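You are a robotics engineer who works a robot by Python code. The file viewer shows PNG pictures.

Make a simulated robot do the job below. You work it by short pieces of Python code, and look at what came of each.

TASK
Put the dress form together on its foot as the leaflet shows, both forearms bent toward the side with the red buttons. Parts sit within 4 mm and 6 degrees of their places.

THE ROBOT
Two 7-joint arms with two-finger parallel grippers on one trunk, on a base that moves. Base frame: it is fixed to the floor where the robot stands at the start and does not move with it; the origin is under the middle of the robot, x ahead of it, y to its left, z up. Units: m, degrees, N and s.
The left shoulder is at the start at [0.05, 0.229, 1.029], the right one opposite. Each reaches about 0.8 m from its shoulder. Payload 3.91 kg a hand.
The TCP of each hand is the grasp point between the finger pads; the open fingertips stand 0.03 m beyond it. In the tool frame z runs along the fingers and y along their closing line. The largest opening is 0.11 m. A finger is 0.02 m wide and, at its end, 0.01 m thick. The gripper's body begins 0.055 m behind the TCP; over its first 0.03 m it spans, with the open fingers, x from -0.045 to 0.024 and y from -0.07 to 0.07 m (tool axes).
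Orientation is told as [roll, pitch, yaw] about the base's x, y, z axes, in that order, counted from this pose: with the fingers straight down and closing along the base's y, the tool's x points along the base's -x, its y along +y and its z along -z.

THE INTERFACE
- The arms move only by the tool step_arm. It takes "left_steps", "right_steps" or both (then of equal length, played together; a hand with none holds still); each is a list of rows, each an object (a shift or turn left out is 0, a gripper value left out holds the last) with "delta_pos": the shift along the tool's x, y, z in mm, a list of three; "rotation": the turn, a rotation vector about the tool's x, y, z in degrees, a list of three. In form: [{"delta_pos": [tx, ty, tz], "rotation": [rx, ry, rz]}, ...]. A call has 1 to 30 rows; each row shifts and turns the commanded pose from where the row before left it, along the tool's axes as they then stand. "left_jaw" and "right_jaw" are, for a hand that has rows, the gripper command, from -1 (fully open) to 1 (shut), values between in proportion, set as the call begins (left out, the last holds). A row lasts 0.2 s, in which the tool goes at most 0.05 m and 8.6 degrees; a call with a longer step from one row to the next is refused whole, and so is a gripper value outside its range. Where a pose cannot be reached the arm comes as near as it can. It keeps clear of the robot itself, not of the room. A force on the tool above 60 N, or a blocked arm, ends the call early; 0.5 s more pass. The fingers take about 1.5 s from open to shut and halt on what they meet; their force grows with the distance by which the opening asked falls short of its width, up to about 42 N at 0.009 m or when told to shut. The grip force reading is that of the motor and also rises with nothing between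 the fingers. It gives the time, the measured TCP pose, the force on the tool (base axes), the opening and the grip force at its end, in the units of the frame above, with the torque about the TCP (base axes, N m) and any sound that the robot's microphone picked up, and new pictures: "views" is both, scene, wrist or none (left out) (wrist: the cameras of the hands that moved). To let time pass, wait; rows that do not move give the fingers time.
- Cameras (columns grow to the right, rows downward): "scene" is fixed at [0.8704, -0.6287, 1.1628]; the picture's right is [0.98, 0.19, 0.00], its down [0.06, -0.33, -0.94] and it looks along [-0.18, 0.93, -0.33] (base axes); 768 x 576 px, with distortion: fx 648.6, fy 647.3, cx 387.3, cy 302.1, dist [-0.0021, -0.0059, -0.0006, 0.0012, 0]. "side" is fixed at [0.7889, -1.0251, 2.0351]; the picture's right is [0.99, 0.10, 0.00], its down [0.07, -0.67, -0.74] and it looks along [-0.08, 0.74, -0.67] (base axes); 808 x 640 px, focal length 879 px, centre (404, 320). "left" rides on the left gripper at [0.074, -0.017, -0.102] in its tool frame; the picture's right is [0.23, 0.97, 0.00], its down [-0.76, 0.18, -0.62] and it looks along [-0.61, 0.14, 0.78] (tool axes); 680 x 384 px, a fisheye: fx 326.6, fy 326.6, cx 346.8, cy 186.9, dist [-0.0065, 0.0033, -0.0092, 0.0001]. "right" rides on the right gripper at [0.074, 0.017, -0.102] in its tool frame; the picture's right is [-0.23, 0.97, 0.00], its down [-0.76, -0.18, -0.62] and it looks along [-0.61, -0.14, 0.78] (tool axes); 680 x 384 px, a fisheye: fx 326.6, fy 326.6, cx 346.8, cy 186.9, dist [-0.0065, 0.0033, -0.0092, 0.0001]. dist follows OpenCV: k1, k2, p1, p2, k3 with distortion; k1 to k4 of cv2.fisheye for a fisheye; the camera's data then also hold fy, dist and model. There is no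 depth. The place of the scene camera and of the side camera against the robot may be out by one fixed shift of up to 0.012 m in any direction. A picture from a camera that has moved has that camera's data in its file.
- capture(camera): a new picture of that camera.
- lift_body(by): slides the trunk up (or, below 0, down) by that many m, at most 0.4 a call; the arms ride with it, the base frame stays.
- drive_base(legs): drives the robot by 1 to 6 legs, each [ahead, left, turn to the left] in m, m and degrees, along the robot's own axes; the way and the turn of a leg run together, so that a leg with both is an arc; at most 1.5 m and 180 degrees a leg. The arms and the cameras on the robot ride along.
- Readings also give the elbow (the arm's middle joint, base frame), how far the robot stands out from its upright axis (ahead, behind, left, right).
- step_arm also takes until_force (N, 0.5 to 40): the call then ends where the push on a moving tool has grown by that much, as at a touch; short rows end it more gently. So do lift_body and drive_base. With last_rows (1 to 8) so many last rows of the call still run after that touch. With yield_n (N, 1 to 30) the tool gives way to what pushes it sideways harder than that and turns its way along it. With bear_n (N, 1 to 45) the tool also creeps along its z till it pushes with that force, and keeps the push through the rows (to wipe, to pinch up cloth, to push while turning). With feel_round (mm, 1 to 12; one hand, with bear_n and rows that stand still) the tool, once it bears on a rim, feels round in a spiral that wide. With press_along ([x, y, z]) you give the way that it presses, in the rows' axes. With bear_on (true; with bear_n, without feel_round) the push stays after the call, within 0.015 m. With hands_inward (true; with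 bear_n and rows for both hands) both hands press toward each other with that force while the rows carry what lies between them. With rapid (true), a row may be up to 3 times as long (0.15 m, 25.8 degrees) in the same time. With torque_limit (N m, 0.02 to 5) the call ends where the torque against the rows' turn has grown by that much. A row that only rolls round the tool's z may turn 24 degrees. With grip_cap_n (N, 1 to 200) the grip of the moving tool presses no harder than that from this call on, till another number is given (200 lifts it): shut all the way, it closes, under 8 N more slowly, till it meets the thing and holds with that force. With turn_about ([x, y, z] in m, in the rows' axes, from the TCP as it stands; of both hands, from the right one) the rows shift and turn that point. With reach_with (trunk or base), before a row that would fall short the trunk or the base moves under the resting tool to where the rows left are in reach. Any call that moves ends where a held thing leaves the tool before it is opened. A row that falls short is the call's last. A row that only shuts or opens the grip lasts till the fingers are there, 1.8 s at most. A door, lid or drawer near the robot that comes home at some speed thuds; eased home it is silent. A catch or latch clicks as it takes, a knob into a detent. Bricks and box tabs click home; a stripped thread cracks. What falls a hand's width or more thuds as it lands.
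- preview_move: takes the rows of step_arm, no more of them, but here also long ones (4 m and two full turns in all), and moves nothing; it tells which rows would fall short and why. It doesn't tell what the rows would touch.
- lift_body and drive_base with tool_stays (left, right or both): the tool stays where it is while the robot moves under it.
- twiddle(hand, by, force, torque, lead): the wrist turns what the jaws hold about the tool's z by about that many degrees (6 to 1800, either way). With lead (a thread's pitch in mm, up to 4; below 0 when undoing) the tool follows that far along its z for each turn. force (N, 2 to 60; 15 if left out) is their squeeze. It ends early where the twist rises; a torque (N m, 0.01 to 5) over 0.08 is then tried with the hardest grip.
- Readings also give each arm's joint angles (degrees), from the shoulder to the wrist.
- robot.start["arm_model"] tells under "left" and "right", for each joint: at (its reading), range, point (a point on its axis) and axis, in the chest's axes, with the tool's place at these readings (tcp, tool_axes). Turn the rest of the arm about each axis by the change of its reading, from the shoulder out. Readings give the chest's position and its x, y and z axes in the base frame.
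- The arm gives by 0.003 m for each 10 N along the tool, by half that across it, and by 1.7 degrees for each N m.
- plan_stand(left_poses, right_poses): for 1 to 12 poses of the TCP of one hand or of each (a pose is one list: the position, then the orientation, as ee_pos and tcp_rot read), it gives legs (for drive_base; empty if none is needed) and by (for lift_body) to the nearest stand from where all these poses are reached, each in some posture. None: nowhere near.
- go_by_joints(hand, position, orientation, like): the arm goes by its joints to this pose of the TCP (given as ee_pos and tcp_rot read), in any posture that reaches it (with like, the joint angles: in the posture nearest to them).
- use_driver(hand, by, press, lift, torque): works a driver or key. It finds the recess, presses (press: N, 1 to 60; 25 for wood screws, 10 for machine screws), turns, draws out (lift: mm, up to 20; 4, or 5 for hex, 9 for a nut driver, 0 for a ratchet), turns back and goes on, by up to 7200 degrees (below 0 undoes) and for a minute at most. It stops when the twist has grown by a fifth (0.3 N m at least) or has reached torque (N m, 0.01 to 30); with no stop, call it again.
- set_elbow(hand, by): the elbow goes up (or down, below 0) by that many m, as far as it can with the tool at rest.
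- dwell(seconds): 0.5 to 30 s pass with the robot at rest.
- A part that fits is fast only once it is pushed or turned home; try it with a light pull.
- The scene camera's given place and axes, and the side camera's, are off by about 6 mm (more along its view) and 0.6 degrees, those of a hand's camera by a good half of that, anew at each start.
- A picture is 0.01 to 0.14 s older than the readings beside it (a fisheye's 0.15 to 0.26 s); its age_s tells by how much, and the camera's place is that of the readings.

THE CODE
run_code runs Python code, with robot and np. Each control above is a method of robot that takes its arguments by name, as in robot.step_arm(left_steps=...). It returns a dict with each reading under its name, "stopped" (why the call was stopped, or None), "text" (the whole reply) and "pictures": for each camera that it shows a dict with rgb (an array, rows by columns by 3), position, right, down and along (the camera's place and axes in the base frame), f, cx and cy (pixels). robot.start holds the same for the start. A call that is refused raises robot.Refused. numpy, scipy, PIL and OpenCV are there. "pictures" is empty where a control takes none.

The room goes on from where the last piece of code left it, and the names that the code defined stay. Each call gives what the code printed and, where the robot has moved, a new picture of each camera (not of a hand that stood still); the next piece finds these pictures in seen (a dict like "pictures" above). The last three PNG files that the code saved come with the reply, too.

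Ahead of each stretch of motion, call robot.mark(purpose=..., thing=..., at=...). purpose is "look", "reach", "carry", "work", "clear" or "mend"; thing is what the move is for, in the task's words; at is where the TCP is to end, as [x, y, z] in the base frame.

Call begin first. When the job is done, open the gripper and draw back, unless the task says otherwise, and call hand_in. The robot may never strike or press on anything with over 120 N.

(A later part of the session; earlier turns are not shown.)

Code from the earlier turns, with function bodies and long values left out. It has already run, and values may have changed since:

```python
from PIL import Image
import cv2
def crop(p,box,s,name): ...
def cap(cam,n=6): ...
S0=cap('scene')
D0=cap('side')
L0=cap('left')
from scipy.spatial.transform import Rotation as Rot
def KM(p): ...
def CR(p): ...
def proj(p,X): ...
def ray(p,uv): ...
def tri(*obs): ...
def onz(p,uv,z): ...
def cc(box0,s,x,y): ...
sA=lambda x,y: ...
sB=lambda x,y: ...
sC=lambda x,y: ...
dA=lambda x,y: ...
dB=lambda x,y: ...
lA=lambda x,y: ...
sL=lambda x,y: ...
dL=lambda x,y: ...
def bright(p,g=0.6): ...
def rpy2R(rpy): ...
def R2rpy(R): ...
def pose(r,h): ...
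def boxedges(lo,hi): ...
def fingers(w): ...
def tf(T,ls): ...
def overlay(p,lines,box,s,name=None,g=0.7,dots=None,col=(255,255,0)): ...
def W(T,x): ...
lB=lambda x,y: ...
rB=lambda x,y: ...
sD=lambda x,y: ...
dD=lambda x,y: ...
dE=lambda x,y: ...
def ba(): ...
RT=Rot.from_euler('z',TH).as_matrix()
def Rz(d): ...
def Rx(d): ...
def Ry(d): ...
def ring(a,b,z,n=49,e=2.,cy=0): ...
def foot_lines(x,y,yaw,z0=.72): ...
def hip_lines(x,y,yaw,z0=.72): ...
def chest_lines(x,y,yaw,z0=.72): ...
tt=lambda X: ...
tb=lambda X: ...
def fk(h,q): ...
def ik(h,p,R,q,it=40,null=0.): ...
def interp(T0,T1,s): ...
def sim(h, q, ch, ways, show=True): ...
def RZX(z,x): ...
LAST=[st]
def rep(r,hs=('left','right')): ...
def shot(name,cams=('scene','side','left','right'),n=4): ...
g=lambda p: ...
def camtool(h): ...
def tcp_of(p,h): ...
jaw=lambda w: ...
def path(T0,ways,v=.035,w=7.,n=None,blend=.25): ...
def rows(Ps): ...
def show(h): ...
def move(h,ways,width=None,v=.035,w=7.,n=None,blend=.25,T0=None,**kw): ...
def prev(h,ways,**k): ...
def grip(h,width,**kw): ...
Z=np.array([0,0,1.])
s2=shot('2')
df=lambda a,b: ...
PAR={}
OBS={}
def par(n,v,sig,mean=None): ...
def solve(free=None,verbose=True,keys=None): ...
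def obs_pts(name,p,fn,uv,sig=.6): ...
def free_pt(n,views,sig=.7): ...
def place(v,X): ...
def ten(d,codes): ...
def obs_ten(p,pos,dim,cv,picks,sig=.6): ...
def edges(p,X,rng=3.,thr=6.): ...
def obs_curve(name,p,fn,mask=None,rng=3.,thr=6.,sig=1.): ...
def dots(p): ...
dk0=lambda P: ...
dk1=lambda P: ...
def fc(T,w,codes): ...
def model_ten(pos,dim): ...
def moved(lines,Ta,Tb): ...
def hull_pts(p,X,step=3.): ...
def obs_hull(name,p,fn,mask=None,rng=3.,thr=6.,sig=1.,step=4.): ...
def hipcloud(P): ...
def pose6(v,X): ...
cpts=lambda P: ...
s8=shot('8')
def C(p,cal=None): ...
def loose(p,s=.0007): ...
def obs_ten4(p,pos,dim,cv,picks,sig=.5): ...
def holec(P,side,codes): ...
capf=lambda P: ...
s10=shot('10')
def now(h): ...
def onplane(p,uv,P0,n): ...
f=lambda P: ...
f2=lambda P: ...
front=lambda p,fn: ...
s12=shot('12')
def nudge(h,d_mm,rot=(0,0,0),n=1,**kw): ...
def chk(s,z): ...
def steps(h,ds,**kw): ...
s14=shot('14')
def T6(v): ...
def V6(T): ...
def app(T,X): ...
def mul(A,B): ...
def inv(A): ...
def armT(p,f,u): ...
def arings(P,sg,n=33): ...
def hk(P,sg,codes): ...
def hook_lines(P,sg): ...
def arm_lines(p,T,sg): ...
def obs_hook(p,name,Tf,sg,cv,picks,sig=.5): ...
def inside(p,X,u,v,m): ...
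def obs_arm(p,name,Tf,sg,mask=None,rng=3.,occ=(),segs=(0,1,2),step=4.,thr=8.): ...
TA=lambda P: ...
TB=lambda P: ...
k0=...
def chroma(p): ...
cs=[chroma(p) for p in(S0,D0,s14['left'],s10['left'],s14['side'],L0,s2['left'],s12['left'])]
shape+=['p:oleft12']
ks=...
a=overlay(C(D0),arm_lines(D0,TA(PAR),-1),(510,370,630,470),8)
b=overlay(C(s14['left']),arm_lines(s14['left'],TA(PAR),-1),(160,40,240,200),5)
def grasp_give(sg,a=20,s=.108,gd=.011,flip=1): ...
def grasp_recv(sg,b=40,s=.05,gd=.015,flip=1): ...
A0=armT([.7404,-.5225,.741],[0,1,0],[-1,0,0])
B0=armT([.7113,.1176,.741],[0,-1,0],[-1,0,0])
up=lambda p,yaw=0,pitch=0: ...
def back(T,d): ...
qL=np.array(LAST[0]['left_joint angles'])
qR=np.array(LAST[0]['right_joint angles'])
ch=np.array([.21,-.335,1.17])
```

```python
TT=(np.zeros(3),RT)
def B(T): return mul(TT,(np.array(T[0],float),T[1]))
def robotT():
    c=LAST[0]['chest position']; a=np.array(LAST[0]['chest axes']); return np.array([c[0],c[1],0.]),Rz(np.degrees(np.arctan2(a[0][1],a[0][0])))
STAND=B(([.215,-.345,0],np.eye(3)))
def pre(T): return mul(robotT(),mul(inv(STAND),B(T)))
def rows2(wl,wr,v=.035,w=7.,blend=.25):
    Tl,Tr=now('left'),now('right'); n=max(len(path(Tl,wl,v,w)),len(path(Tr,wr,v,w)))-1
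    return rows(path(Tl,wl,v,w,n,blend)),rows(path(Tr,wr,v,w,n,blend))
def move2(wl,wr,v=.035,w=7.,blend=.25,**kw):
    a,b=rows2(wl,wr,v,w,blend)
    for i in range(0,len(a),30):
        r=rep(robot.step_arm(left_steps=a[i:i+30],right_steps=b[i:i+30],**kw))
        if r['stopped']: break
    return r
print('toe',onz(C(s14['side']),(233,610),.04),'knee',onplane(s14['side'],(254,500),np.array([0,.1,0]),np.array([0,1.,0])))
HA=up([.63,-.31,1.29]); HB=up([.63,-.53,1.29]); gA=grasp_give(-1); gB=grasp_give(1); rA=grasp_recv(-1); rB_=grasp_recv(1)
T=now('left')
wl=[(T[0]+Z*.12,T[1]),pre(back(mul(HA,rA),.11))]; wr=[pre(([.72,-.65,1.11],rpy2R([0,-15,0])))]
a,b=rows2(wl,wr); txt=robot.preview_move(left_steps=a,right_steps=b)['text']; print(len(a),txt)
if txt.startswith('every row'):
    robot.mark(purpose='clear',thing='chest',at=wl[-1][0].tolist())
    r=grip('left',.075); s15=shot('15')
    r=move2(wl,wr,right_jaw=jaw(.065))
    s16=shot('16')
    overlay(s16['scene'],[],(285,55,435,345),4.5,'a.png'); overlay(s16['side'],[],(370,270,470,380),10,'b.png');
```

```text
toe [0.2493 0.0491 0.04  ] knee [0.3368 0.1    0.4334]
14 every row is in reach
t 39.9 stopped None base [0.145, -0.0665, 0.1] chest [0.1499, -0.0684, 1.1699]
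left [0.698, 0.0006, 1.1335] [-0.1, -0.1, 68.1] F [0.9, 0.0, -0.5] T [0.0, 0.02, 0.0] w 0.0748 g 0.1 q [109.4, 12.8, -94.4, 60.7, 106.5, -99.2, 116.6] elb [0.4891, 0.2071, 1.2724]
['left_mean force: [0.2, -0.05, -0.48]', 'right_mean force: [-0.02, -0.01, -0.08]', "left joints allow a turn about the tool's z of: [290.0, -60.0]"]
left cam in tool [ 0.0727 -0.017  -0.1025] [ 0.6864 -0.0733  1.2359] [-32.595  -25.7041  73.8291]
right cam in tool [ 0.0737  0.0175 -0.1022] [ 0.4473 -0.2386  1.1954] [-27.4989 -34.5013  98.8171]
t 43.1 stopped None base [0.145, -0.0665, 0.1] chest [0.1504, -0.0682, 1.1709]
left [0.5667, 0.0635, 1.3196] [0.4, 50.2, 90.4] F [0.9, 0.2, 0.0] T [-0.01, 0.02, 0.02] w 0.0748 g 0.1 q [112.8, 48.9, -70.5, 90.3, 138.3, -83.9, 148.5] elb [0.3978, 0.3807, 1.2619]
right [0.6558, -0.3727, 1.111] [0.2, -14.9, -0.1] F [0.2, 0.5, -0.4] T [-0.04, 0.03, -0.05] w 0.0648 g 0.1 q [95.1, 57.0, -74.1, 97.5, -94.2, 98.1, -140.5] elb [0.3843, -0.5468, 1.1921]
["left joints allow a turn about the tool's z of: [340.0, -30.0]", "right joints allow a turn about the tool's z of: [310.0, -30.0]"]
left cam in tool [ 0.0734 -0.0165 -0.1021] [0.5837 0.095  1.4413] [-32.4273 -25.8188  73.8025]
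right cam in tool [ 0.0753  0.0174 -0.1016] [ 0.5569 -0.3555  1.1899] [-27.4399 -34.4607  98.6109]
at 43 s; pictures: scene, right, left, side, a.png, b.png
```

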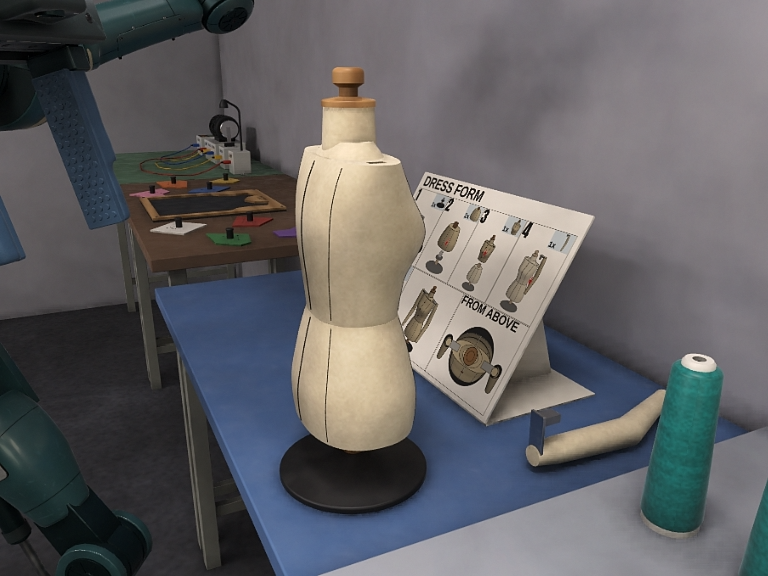

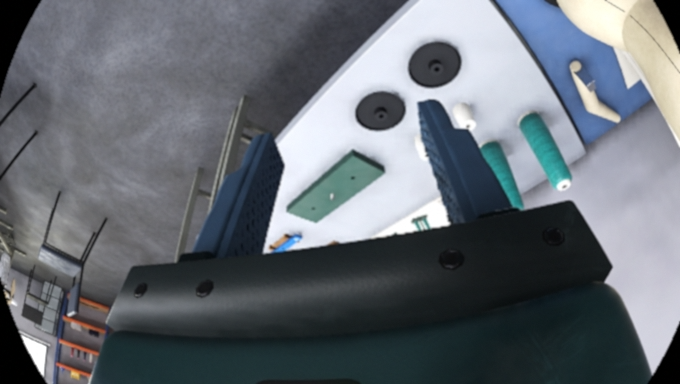

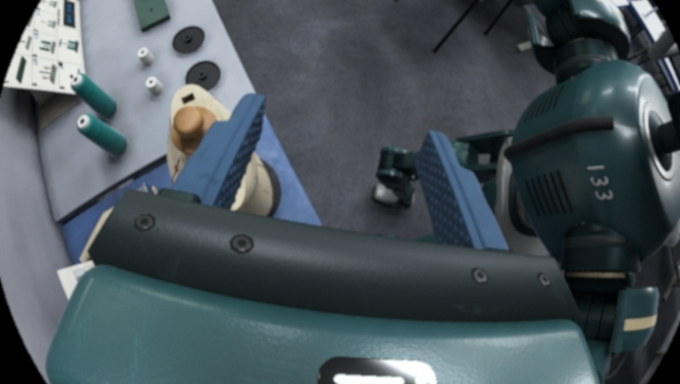

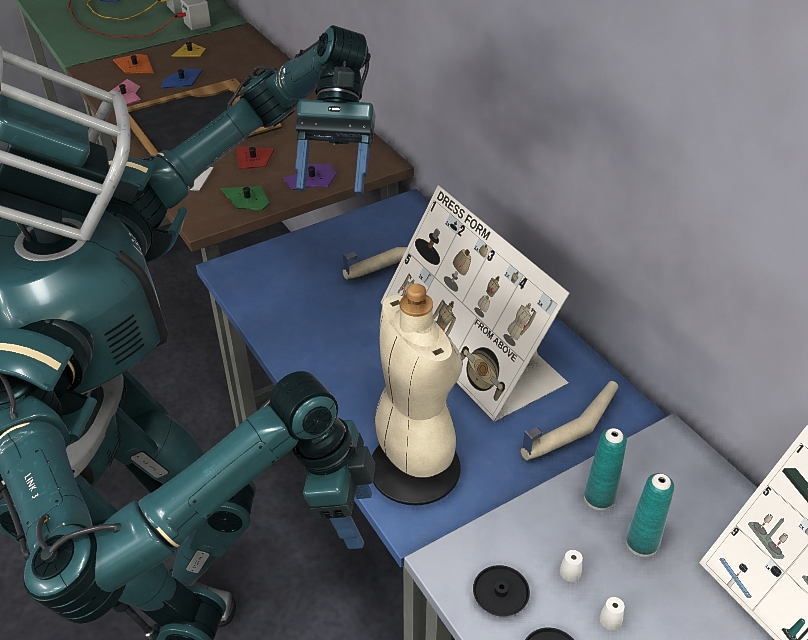

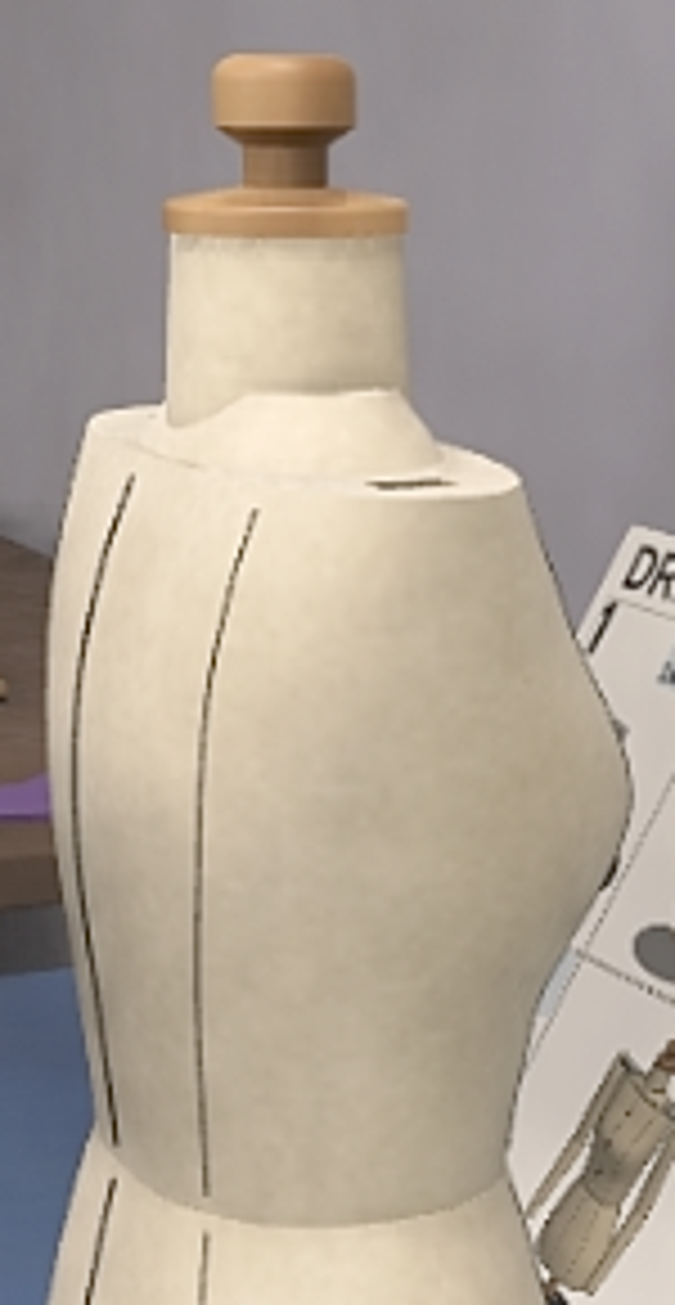

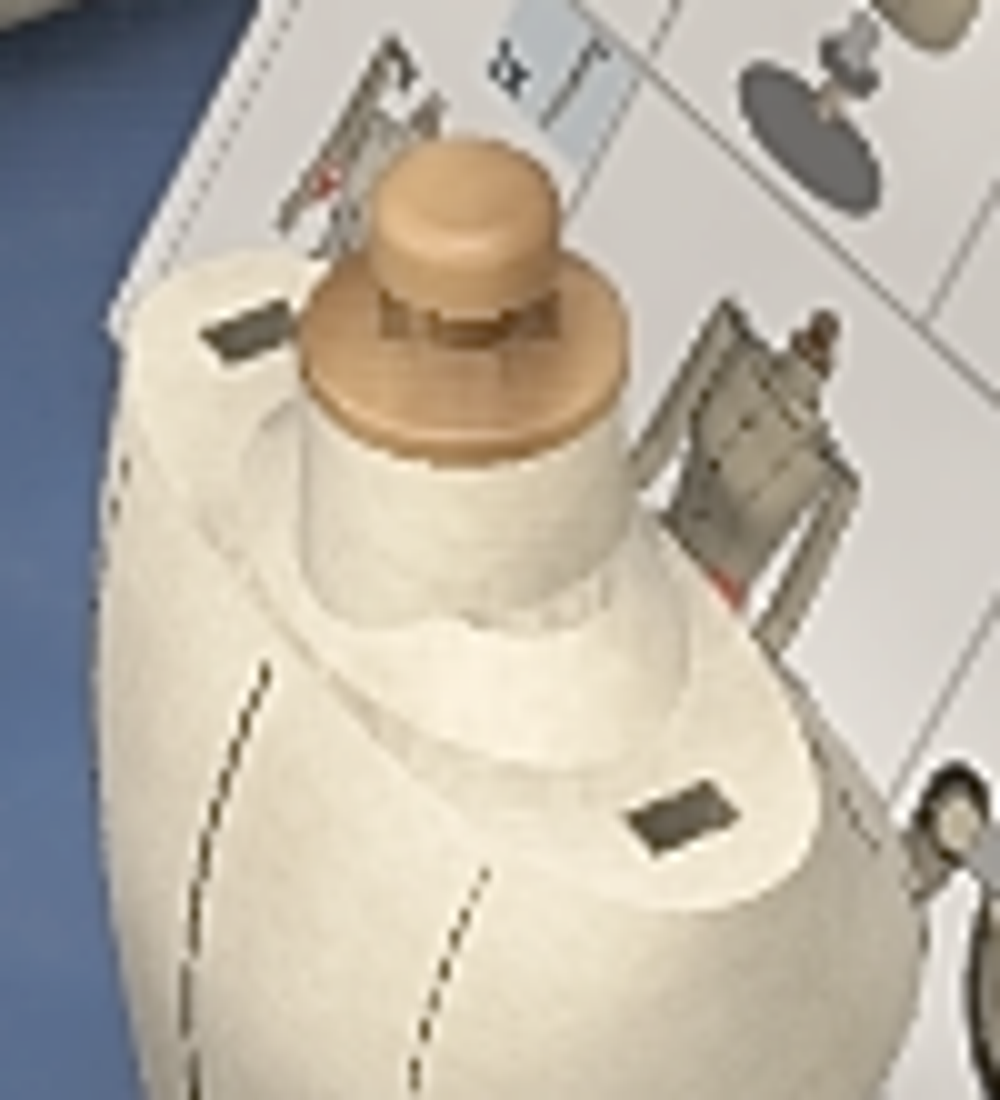

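```python
cf=onplane(s16['left'],(507,153),np.array([0,-.068,0]),np.array([0,1.,0])); print('chest front',cf, onplane(s16['side'],(166,335),np.array([0,-.068,0]),np.array([0,1.,0])))
par('form',[.699,0,127,.1995],[.01,.01,5,.005])
form=lambda P,X:place(P['form'],X)+Z*P['form'][3]
cv=lambda x,y:cc((370,270),10,x,y)
obs_pts('form@si16',s16['side'],lambda P:form(P,holec(P,-1,[(1,1),(-1,1),(-1,-1),(1,-1)])+holec(P,1,[(1,1),(-1,1),(1,-1)])+cpts(P)[2:]),[cv(*a) for a in[(622,817),(657,858),(743,820),(706,779),(198,332),(230,368),(283,297),(465,340),(465,190)]],.4)
obs_pts('form@sc16',s16['scene'],lambda P:form(P,cpts(P)[1:]),[cc((285,55),4.5,*a) for a in[(410,484),(286,207),(284,55)]],.5)
solve(['form'],True,['form@si16','form@sc16']); print(tt([*PAR['form'][:2],0]))
if cf[0]<.15+.22:
    Tr=robotT(); d=Tr[1].T@(STAND[0]-Tr[0]); th=37.7-np.degrees(np.arctan2(Tr[1][1,0],Tr[1][0,0])); al=Rz(-th/2)@d/np.sinc(np.radians(th)/2/np.pi); print(al,th)
    robot.mark(purpose='reach',thing='first arm of the dress form',at=B(mul(A0,gA))[0].tolist())
    r=rep(robot.drive_base(legs=[[float(al[0]),float(al[1]),float(th)]])); print(tt(r['chest position']))
    s17=shot('17')
```

```text
chest front [ 0.3095 -0.068   1.0865] [ 0.3129 -0.068   1.0866]
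form [  0.6989  -0.0012 126.1386   0.2008] +- [0.0002 0.0005 0.2187 0.0004]
{'form@si16': 0.5, 'form@sc16': 1.6}
[ 0.5522 -0.4284  0.    ]
[ 0.1982 -0.1465  0.    ] 37.7
t 45.6 stopped None base [0.3742, -0.1408, 38.1] chest [0.3768, -0.1412, 1.1703]
left [0.6242, 0.2202, 1.3199] [0.4, 50.1, 128.4] F [-0.3, 0.4, 0.2] T [0.0, -0.02, 0.02] w 0.0748 g 0.0 q [112.8, 48.8, -70.6, 90.1, 138.3, -84.0, 148.4] elb [0.2925, 0.3659, 1.2584]
right [0.9623, -0.0677, 1.1101] [0.1, -15.1, 38.1] F [0.3, 0.0, 0.4] T [0.0, -0.02, -0.01] w 0.0648 g 0.0 q [95.2, 57.0, -74.1, 97.6, -94.2, 98.1, -140.5] elb [0.855, -0.3742, 1.1952]
[ 0.2118 -0.3421  1.1703]
left cam in tool [ 0.0733 -0.0176 -0.1027] [0.6189 0.2564 1.4419] [-32.4143 -25.7793  73.8029]
right cam in tool [ 0.0737  0.0166 -0.1023] [ 0.8752 -0.1151  1.1897] [-27.273  -34.4552  98.8191]
at 46 s; pictures: scene, right, left, side
```

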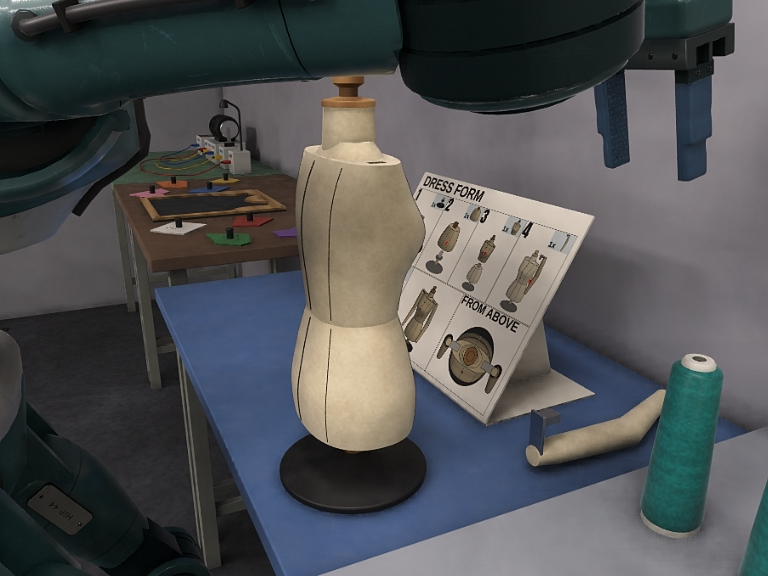

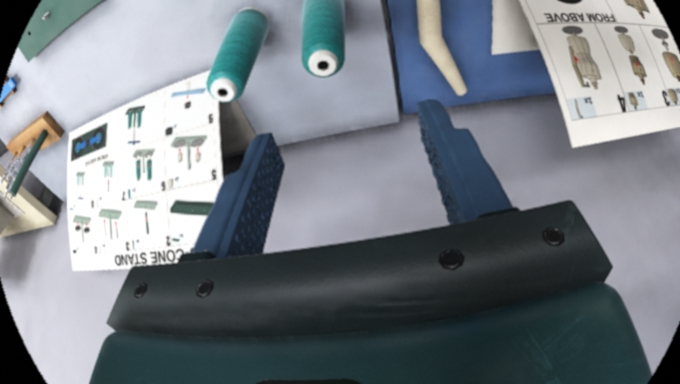

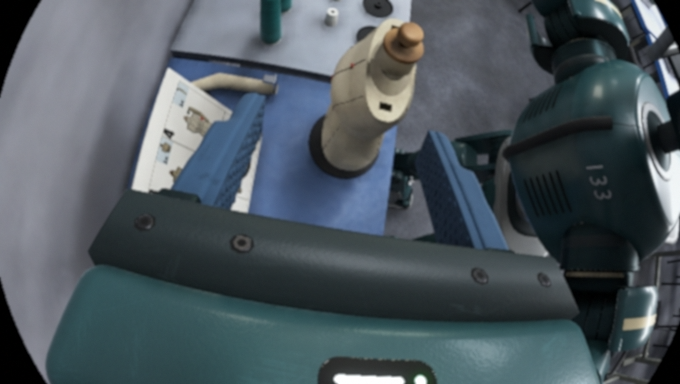

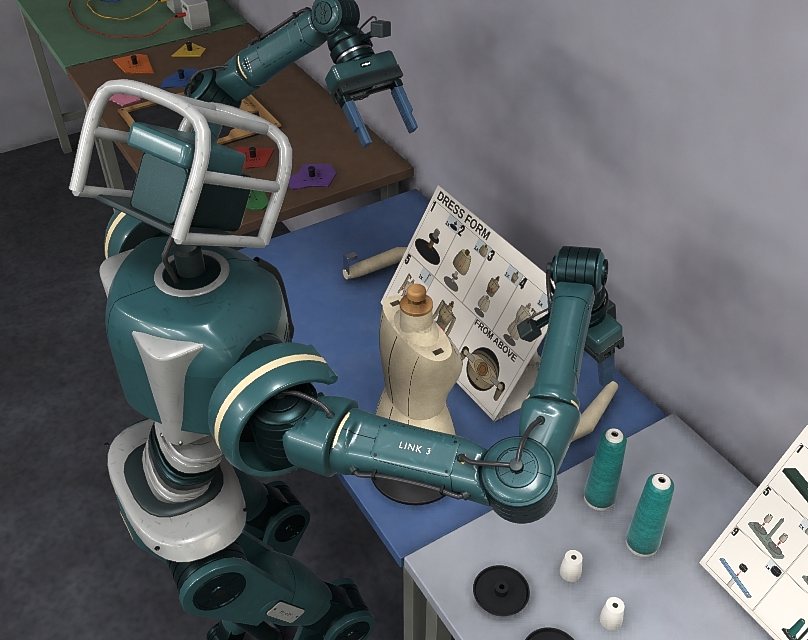

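```python
from scipy.spatial import cKDTree
def boxpts(lo,hi,d=.01):
    ax=[np.linspace(a,b,max(2,int(abs(b-a)/d)+1)) for a,b in zip(lo,hi)]; return np.stack(np.meshgrid(*ax),-1).reshape(-1,3)
def handpts(w):
    return np.concatenate([boxpts([-.01,s*w/2,0],[.01,s*(w/2+.01),.03]) for s in(1,-1)]+[boxpts([-.01,s*w/2,-.055],[.01,s*(w/2+.018),0]) for s in(1,-1)]+[boxpts([-.024,-.07,-.1],[.024,.07,-.055]),boxpts([-.045,-.02,-.1],[-.024,.02,-.058]),boxpts([.062,-.033,-.126],[.097,.033,-.093])]+[ring(.045,.045,z,17) for z in np.arange(-.24,-.1,.02)])
prof=[(.721,.085,.085,0),(.73,.085,.085,0),(.75,.02,.02,0),(.795,.03,.03,0),(.797,.083,.06,0),(.83,.085,.062,0),(.92,.057,.044,0),(.96,.066,.05,0),(1.01,.078,.062,-.01),(1.08,.088,.035,0),(1.081,.05,.03,0),(1.097,.03,.027,0),(1.128,.027,.027,0),(1.13,.016,.016,0),(1.16,.016,.016,0)]
pr=np.array(prof); OB={'form':np.concatenate([place(PAR['form'],ring(*[np.interp(z,pr[:,0],pr[:,k]) for k in(1,2)],z,73,2.3,np.interp(z,pr[:,0],pr[:,3]))) for z in np.arange(.721,1.161,.004)])}
uu,vv=np.meshgrid(np.linspace(0,1,60),np.linspace(0,1,45)); uu,vv=uu.reshape(-1,1),vv.reshape(-1,1)
OB['leaflet']=(PAR['p:leaf BL']*(1-uu)+PAR['p:leaf BR']*uu)*(1-vv)+(PAR['p:leaf TL']*(1-uu)+PAR['p:leaf TR']*uu)*vv
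OB['cones']=np.concatenate([ring(r_,r_,z,25)+[c[0],c[1],0] for c in(PAR['p:cone'],[1.1004,-.135]) for z,r_ in zip(np.linspace(.72,.915,30),np.linspace(.035,.024,30))])
KD={k:cKDTree(v) for k,v in OB.items()}
def armpts(sg):
    rs=arings(PAR,sg,13); return np.concatenate([rs[i]*(1-t)+rs[i+1]*t for i in range(3) for t in np.linspace(0,1,12)]+hook_lines(PAR,sg))
def clear(h,ways,wd=.065,held=None,extra={},**k):
    Ps=path(now(h),ways,**k); q=np.array(LAST[0][h+'_joint angles']); Tc=(np.array(LAST[0]['chest position']),np.array(LAST[0]['chest axes']).T)
    kd=dict(KD); kd.update({n:cKDTree(v) for n,v in extra.items()}); best={}; hp=handpts(wd)
    for i,T in enumerate(Ps):
        q,e=ik(h,*mul(inv(Tc),T),q,null=.1); J=app(Tc,fk(h,q)[2])
        parts={'hand':(app(T,hp),0),'upper':(np.linspace(J[1],J[3],20),.055),'elbow':(J[3:4],.075),'fore':(np.linspace(J[3],J[5],20),.05)}
        if held is not None: parts['held']=(app(T,held),0)
        for a,(X,rad) in parts.items():
            for n,t in kd.items():
                d=t.query(X)[0].min()-rad
                if d<best.get((a,n),(9,))[0]: best[a,n]=(round(d,3),i)
    print(len(Ps)-1,'rows; end q',q.round(0),'err %.4f'%e,{a+'/'+n:v for (a,n),v in best.items() if v[0]<.08})
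GA=mul(A0,gA)
wy=[B(back(GA,.22)),B(back(GA,.06))]
clear('right',wy+[B(GA)],extra={'A':app(B(A0),np.concatenate(hook_lines(PAR,-1)))}); prev('right',wy+[B(GA)])
def form_lines(P=PAR): return [form(P,holec(P,s,[(1,1),(-1,1),(-1,-1),(1,-1),(1,1)])) for s in(1,-1)]+[form(P,ring(P['cap'][0],P['cap'][0],P['cdim'][2]-.001))]
overlay(C(s17['left']),form_lines()+[dk0(PAR)]+arm_lines(s17['left'],TA(PAR),-1),(160,0,460,200),5,'a.png'); overlay(C(s17['right']),arm_lines(s17['right'],TA(PAR),-1),(380,0,520,120),6,'b.png');
```

```text
14 rows; end q [  68.   21.  -96.   52. -112.   51. -138.] err 0.0000 {'hand/form': (np.float64(0.039), 8), 'hand/leaflet': (np.float64(0.039), 14), 'hand/cones': (np.float64(0.047), 14), 'hand/A': (np.float64(0.023), 14), 'elbow/form': (np.float64(0.071), 14), 'fore/form': (np.float64(0.063), 14), 'fore/cones': (np.float64(0.068), 14)}
every row is in reach
at 46 s; pictures: scene, side, a.png, b.png
```

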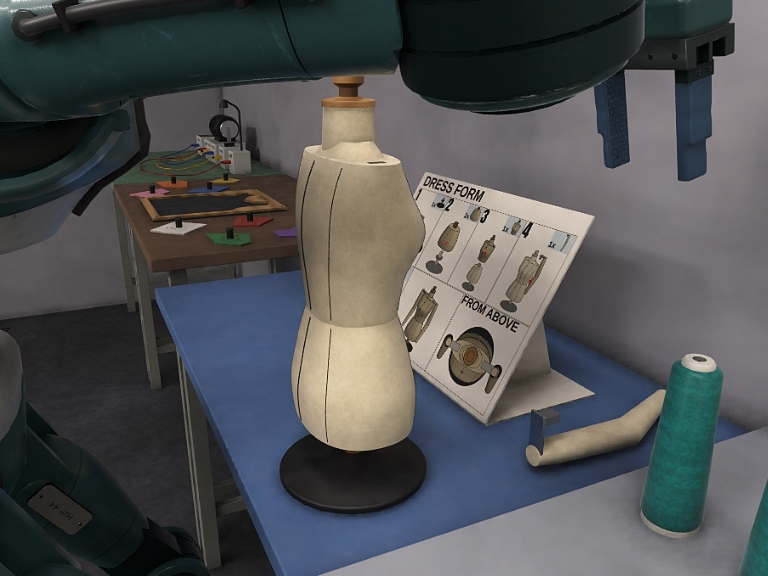

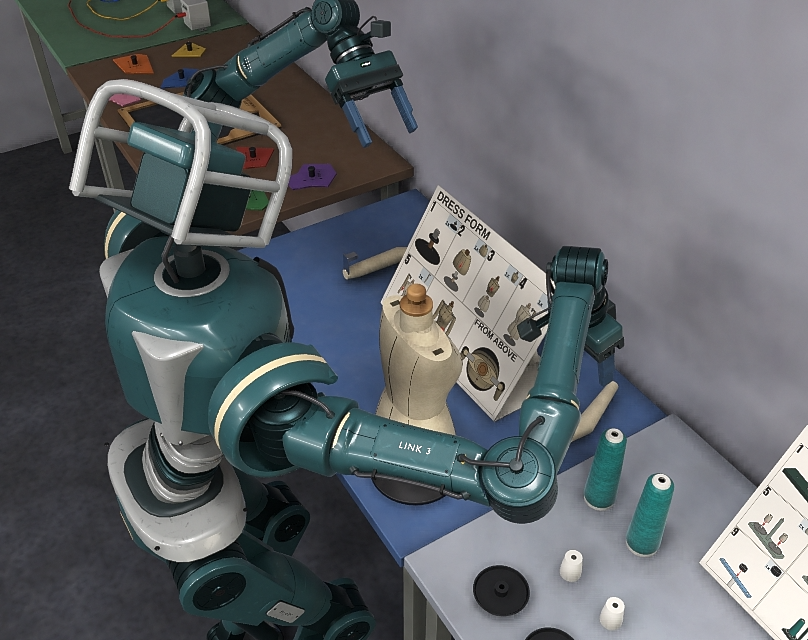

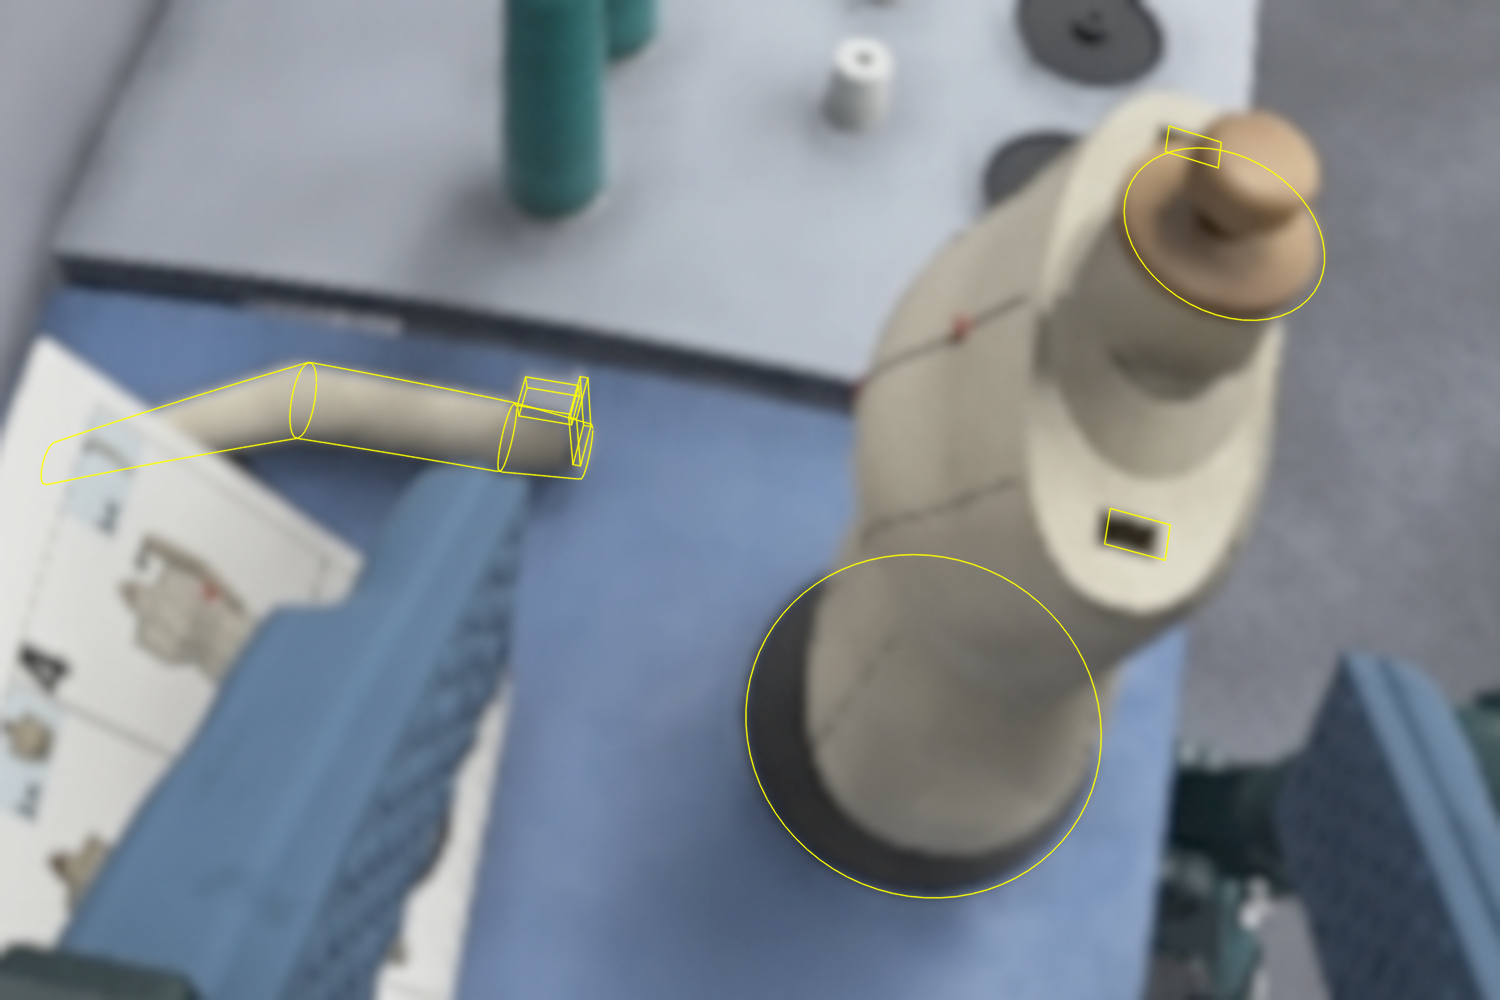

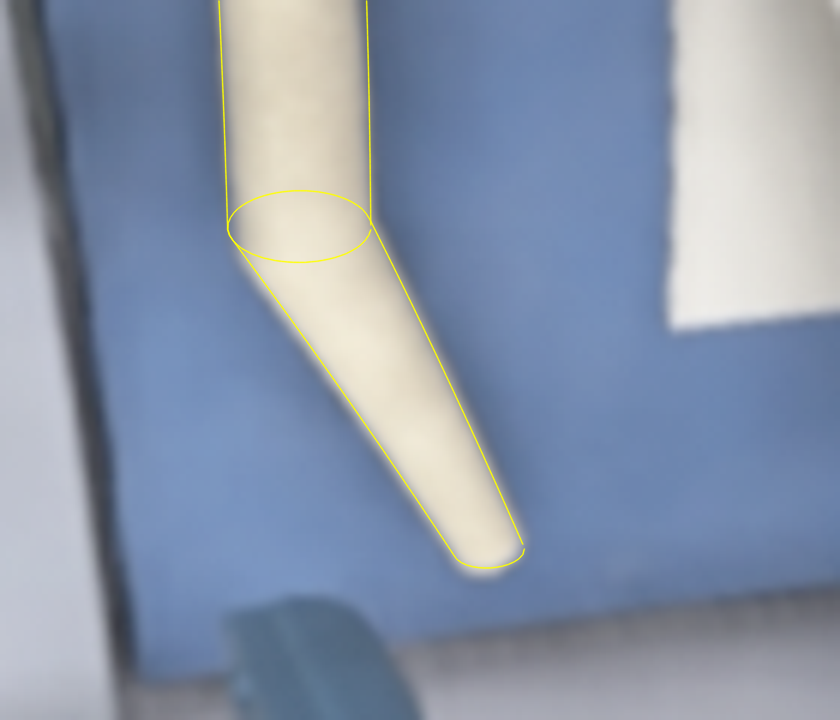

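```python
A0=armT([.7404,-.524,.7405],[0,1,0],[-1,0,0]); GA=mul(A0,gA)
wy=[B(([.79,-.527,.97],GA[1])),B(back(GA,.065))]
clear('right',wy)
r=move('right',wy); print(tt(r['right_elbow']))
s18=shot('18')
overlay(C(s18['right']),arm_lines(s18['right'],TA(PAR),-1)+tf(B(GA),fingers(.065)),(200,0,520,260),4,'a.png'); overlay(C(s18['scene']),arm_lines(s18['scene'],TA(PAR),-1)+tf(B(GA),fingers(.065)),(470,250,730,490),4.5,'b.png');
```

```text
12 rows; end q [  74.   29.  -96.   70. -115.   59. -130.] err 0.0000 {'hand/form': (np.float64(0.054), 8), 'hand/leaflet': (np.float64(0.041), 12), 'hand/cones': (np.float64(0.048), 12), 'fore/form': (np.float64(0.072), 12)}
t 48.4 stopped None base [0.3745, -0.1408, 38.1] chest [0.377, -0.1412, 1.1703]
right [0.969, 0.0858, 0.8208] [0.3, -20.0, 37.5] F [0.1, -0.1, 0.1] T [0.01, -0.04, 0.0] w 0.0648 g 0.0 q [69.2, 30.0, -87.2, 70.5, -119.5, 62.4, -132.5] elb [0.8461, -0.2374, 1.0714]
["right joints allow a turn about the tool's z of: [330.0, -40.0]"]
 true right [0.969  0.0863 0.8207] [  0.26 -20.05  37.66]
[ 0.5243 -0.7052  1.0714]
left cam in tool [ 0.0733 -0.0174 -0.1027] [0.6189 0.2564 1.442 ] [-32.333  -25.8275  73.7155]
right cam in tool [ 0.0738  0.0178 -0.1015] [0.8759 0.0361 0.891 ] [-27.5256 -34.4575  98.5634]
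at 48 s; pictures: scene, right, side, a.png, b.png
```

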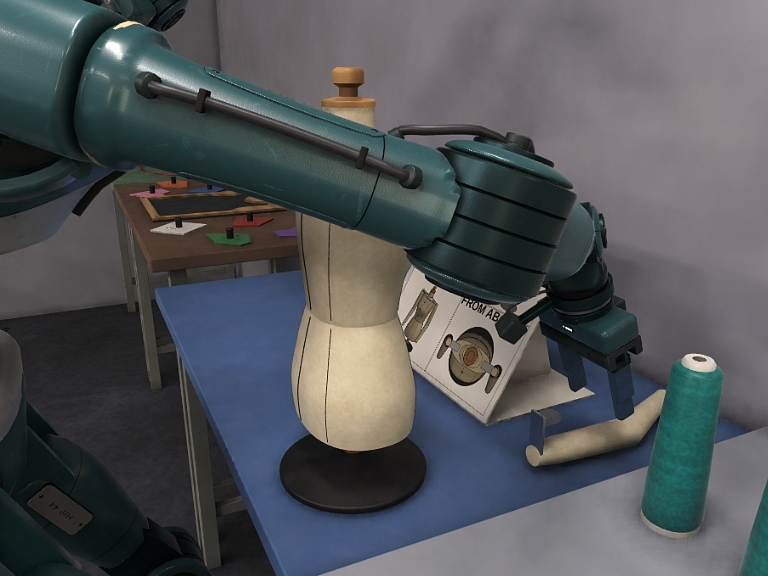

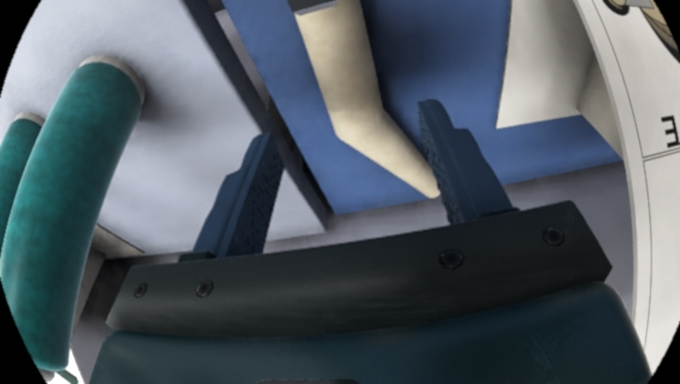

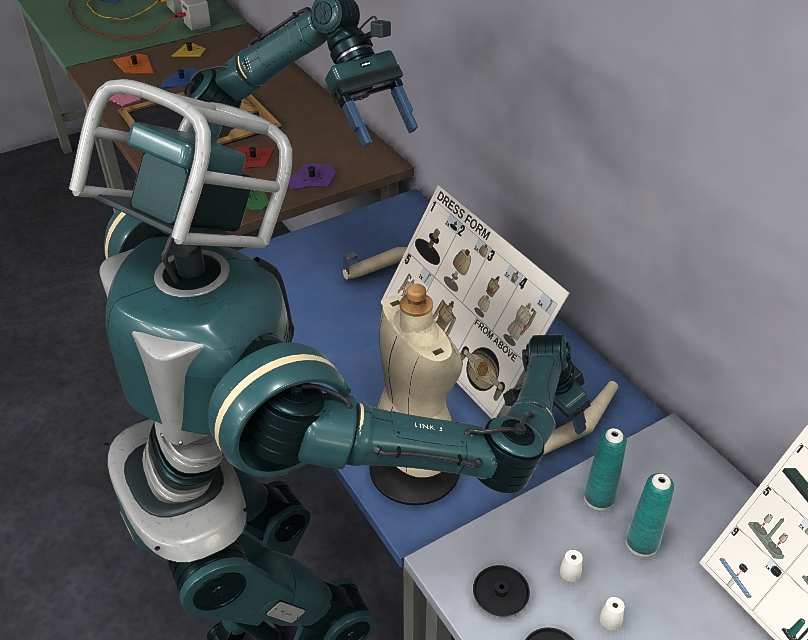

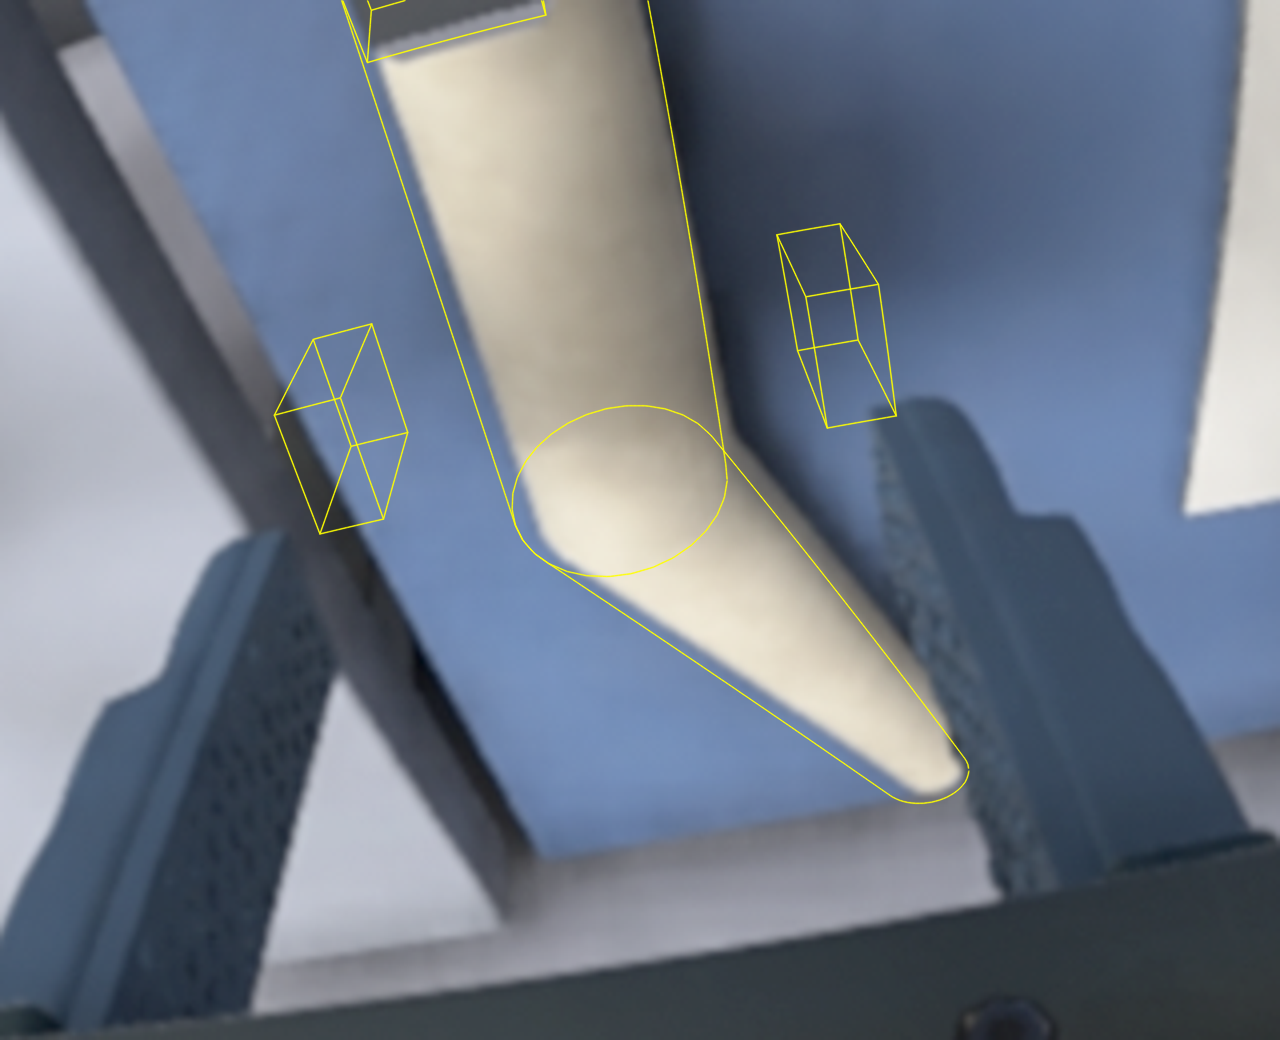

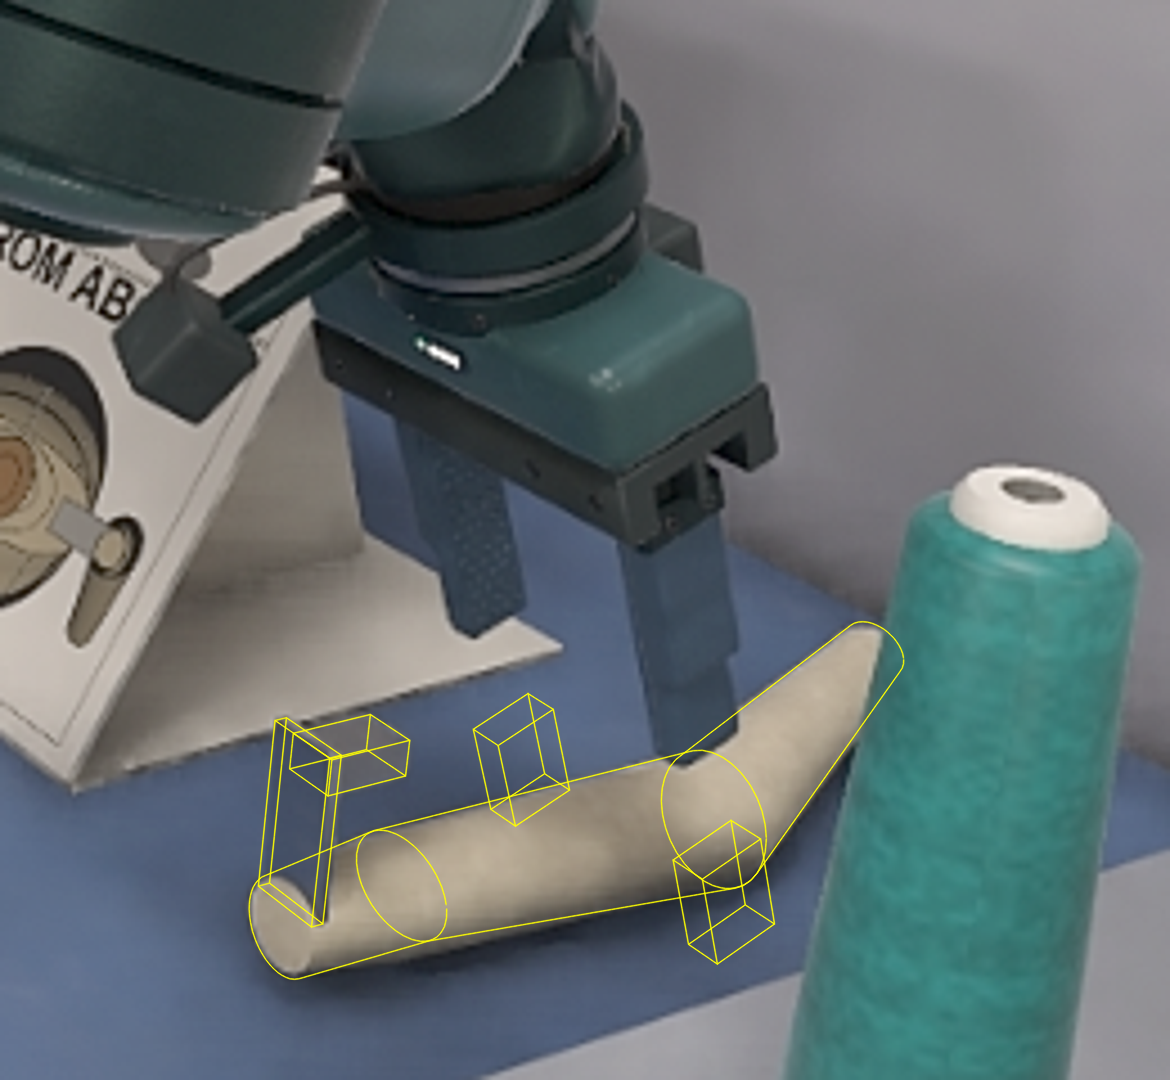

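```python
A0=armT([.7404,-.5233,.739],[0,1,0],[-1,0.01,0]); GA=mul(A0,gA)
r=move('right',[B(GA)],v=.02); print(tt(r['right_elbow']))
s19=shot('19',('scene','right','left'))
if not r['stopped'] and np.linalg.norm(now('right')[0]-B(GA)[0])<.004 and abs(s19['scene']['rgb'][440:470,522:545].astype(float)-s18['scene']['rgb'][440:470,522:545]).mean()<25:
    r=grip('right',0); show('right')
s20=shot('20')
a=overlay(C(s19['right']),arm_lines(s19['right'],TA(PAR),-1),(220,0,480,260),3);b=overlay(C(s20['right']),[],(220,0,480,260),3); Image.fromarray(np.hstack([a,b])).save('a.png')
overlay(C(s20['scene']),arm_lines(s18['scene'],TA(PAR),-1),(500,330,700,490),6,'b.png');
```

```text
t 50.1 stopped None base [0.3745, -0.1408, 38.1] chest [0.377, -0.1413, 1.1703]
right [0.9879, 0.1004, 0.7577] [-0.2, -19.7, 37.4] F [-0.6, -0.2, 0.7] T [0.0, 0.02, -0.02] w 0.0648 g 0.0 q [64.6, 20.8, -87.9, 51.3, -118.3, 54.1, -140.1] elb [0.8241, -0.1982, 1.0448]
["right joints allow a turn about the tool's z of: [330.0, -30.0]"]
 true right [0.9876 0.1002 0.7571] [ -0.25 -19.74  37.43]
[ 0.5308 -0.6608  1.0448]
left cam in tool [ 0.0732 -0.0175 -0.1027] [0.6188 0.2564 1.4421] [-32.3312 -25.8237  73.7246]
right cam in tool [ 0.0752  0.0176 -0.1009] [0.8938 0.051  0.8273] [-27.3751 -34.6351  98.7579]
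t 50.8 stopped None base [0.3745, -0.1408, 38.1] chest [0.377, -0.1412, 1.1703]
right [0.9878, 0.1007, 0.7578] [-0.2, -19.7, 37.4] F [0.3, 0.3, 0.5] T [-0.02, -0.02, 0.01] w 0.0353 g 42.2 q [64.6, 20.8, -87.9, 51.3, -118.2, 54.1, -140.1] elb [0.8241, -0.1982, 1.0448]
['left_mean force: [-0.43, 0.1, 0.08]', 'right_mean force: [-0.15, -0.03, -0.19]', "right joints allow a turn about the tool's z of: [330.0, -30.0]"]
 true right [0.9875 0.1005 0.7572] [ -0.23 -19.75  37.43]
left cam in tool [ 0.0736 -0.0177 -0.1024] [0.6188 0.2565 1.442 ] [-32.6058 -25.8907  73.7786]
right cam in tool [ 0.0752  0.0175 -0.1009] [0.8937 0.0512 0.8274] [-27.4087 -34.6152  98.7753]
at 51 s; pictures: scene, right, side, a.png, b.png
```

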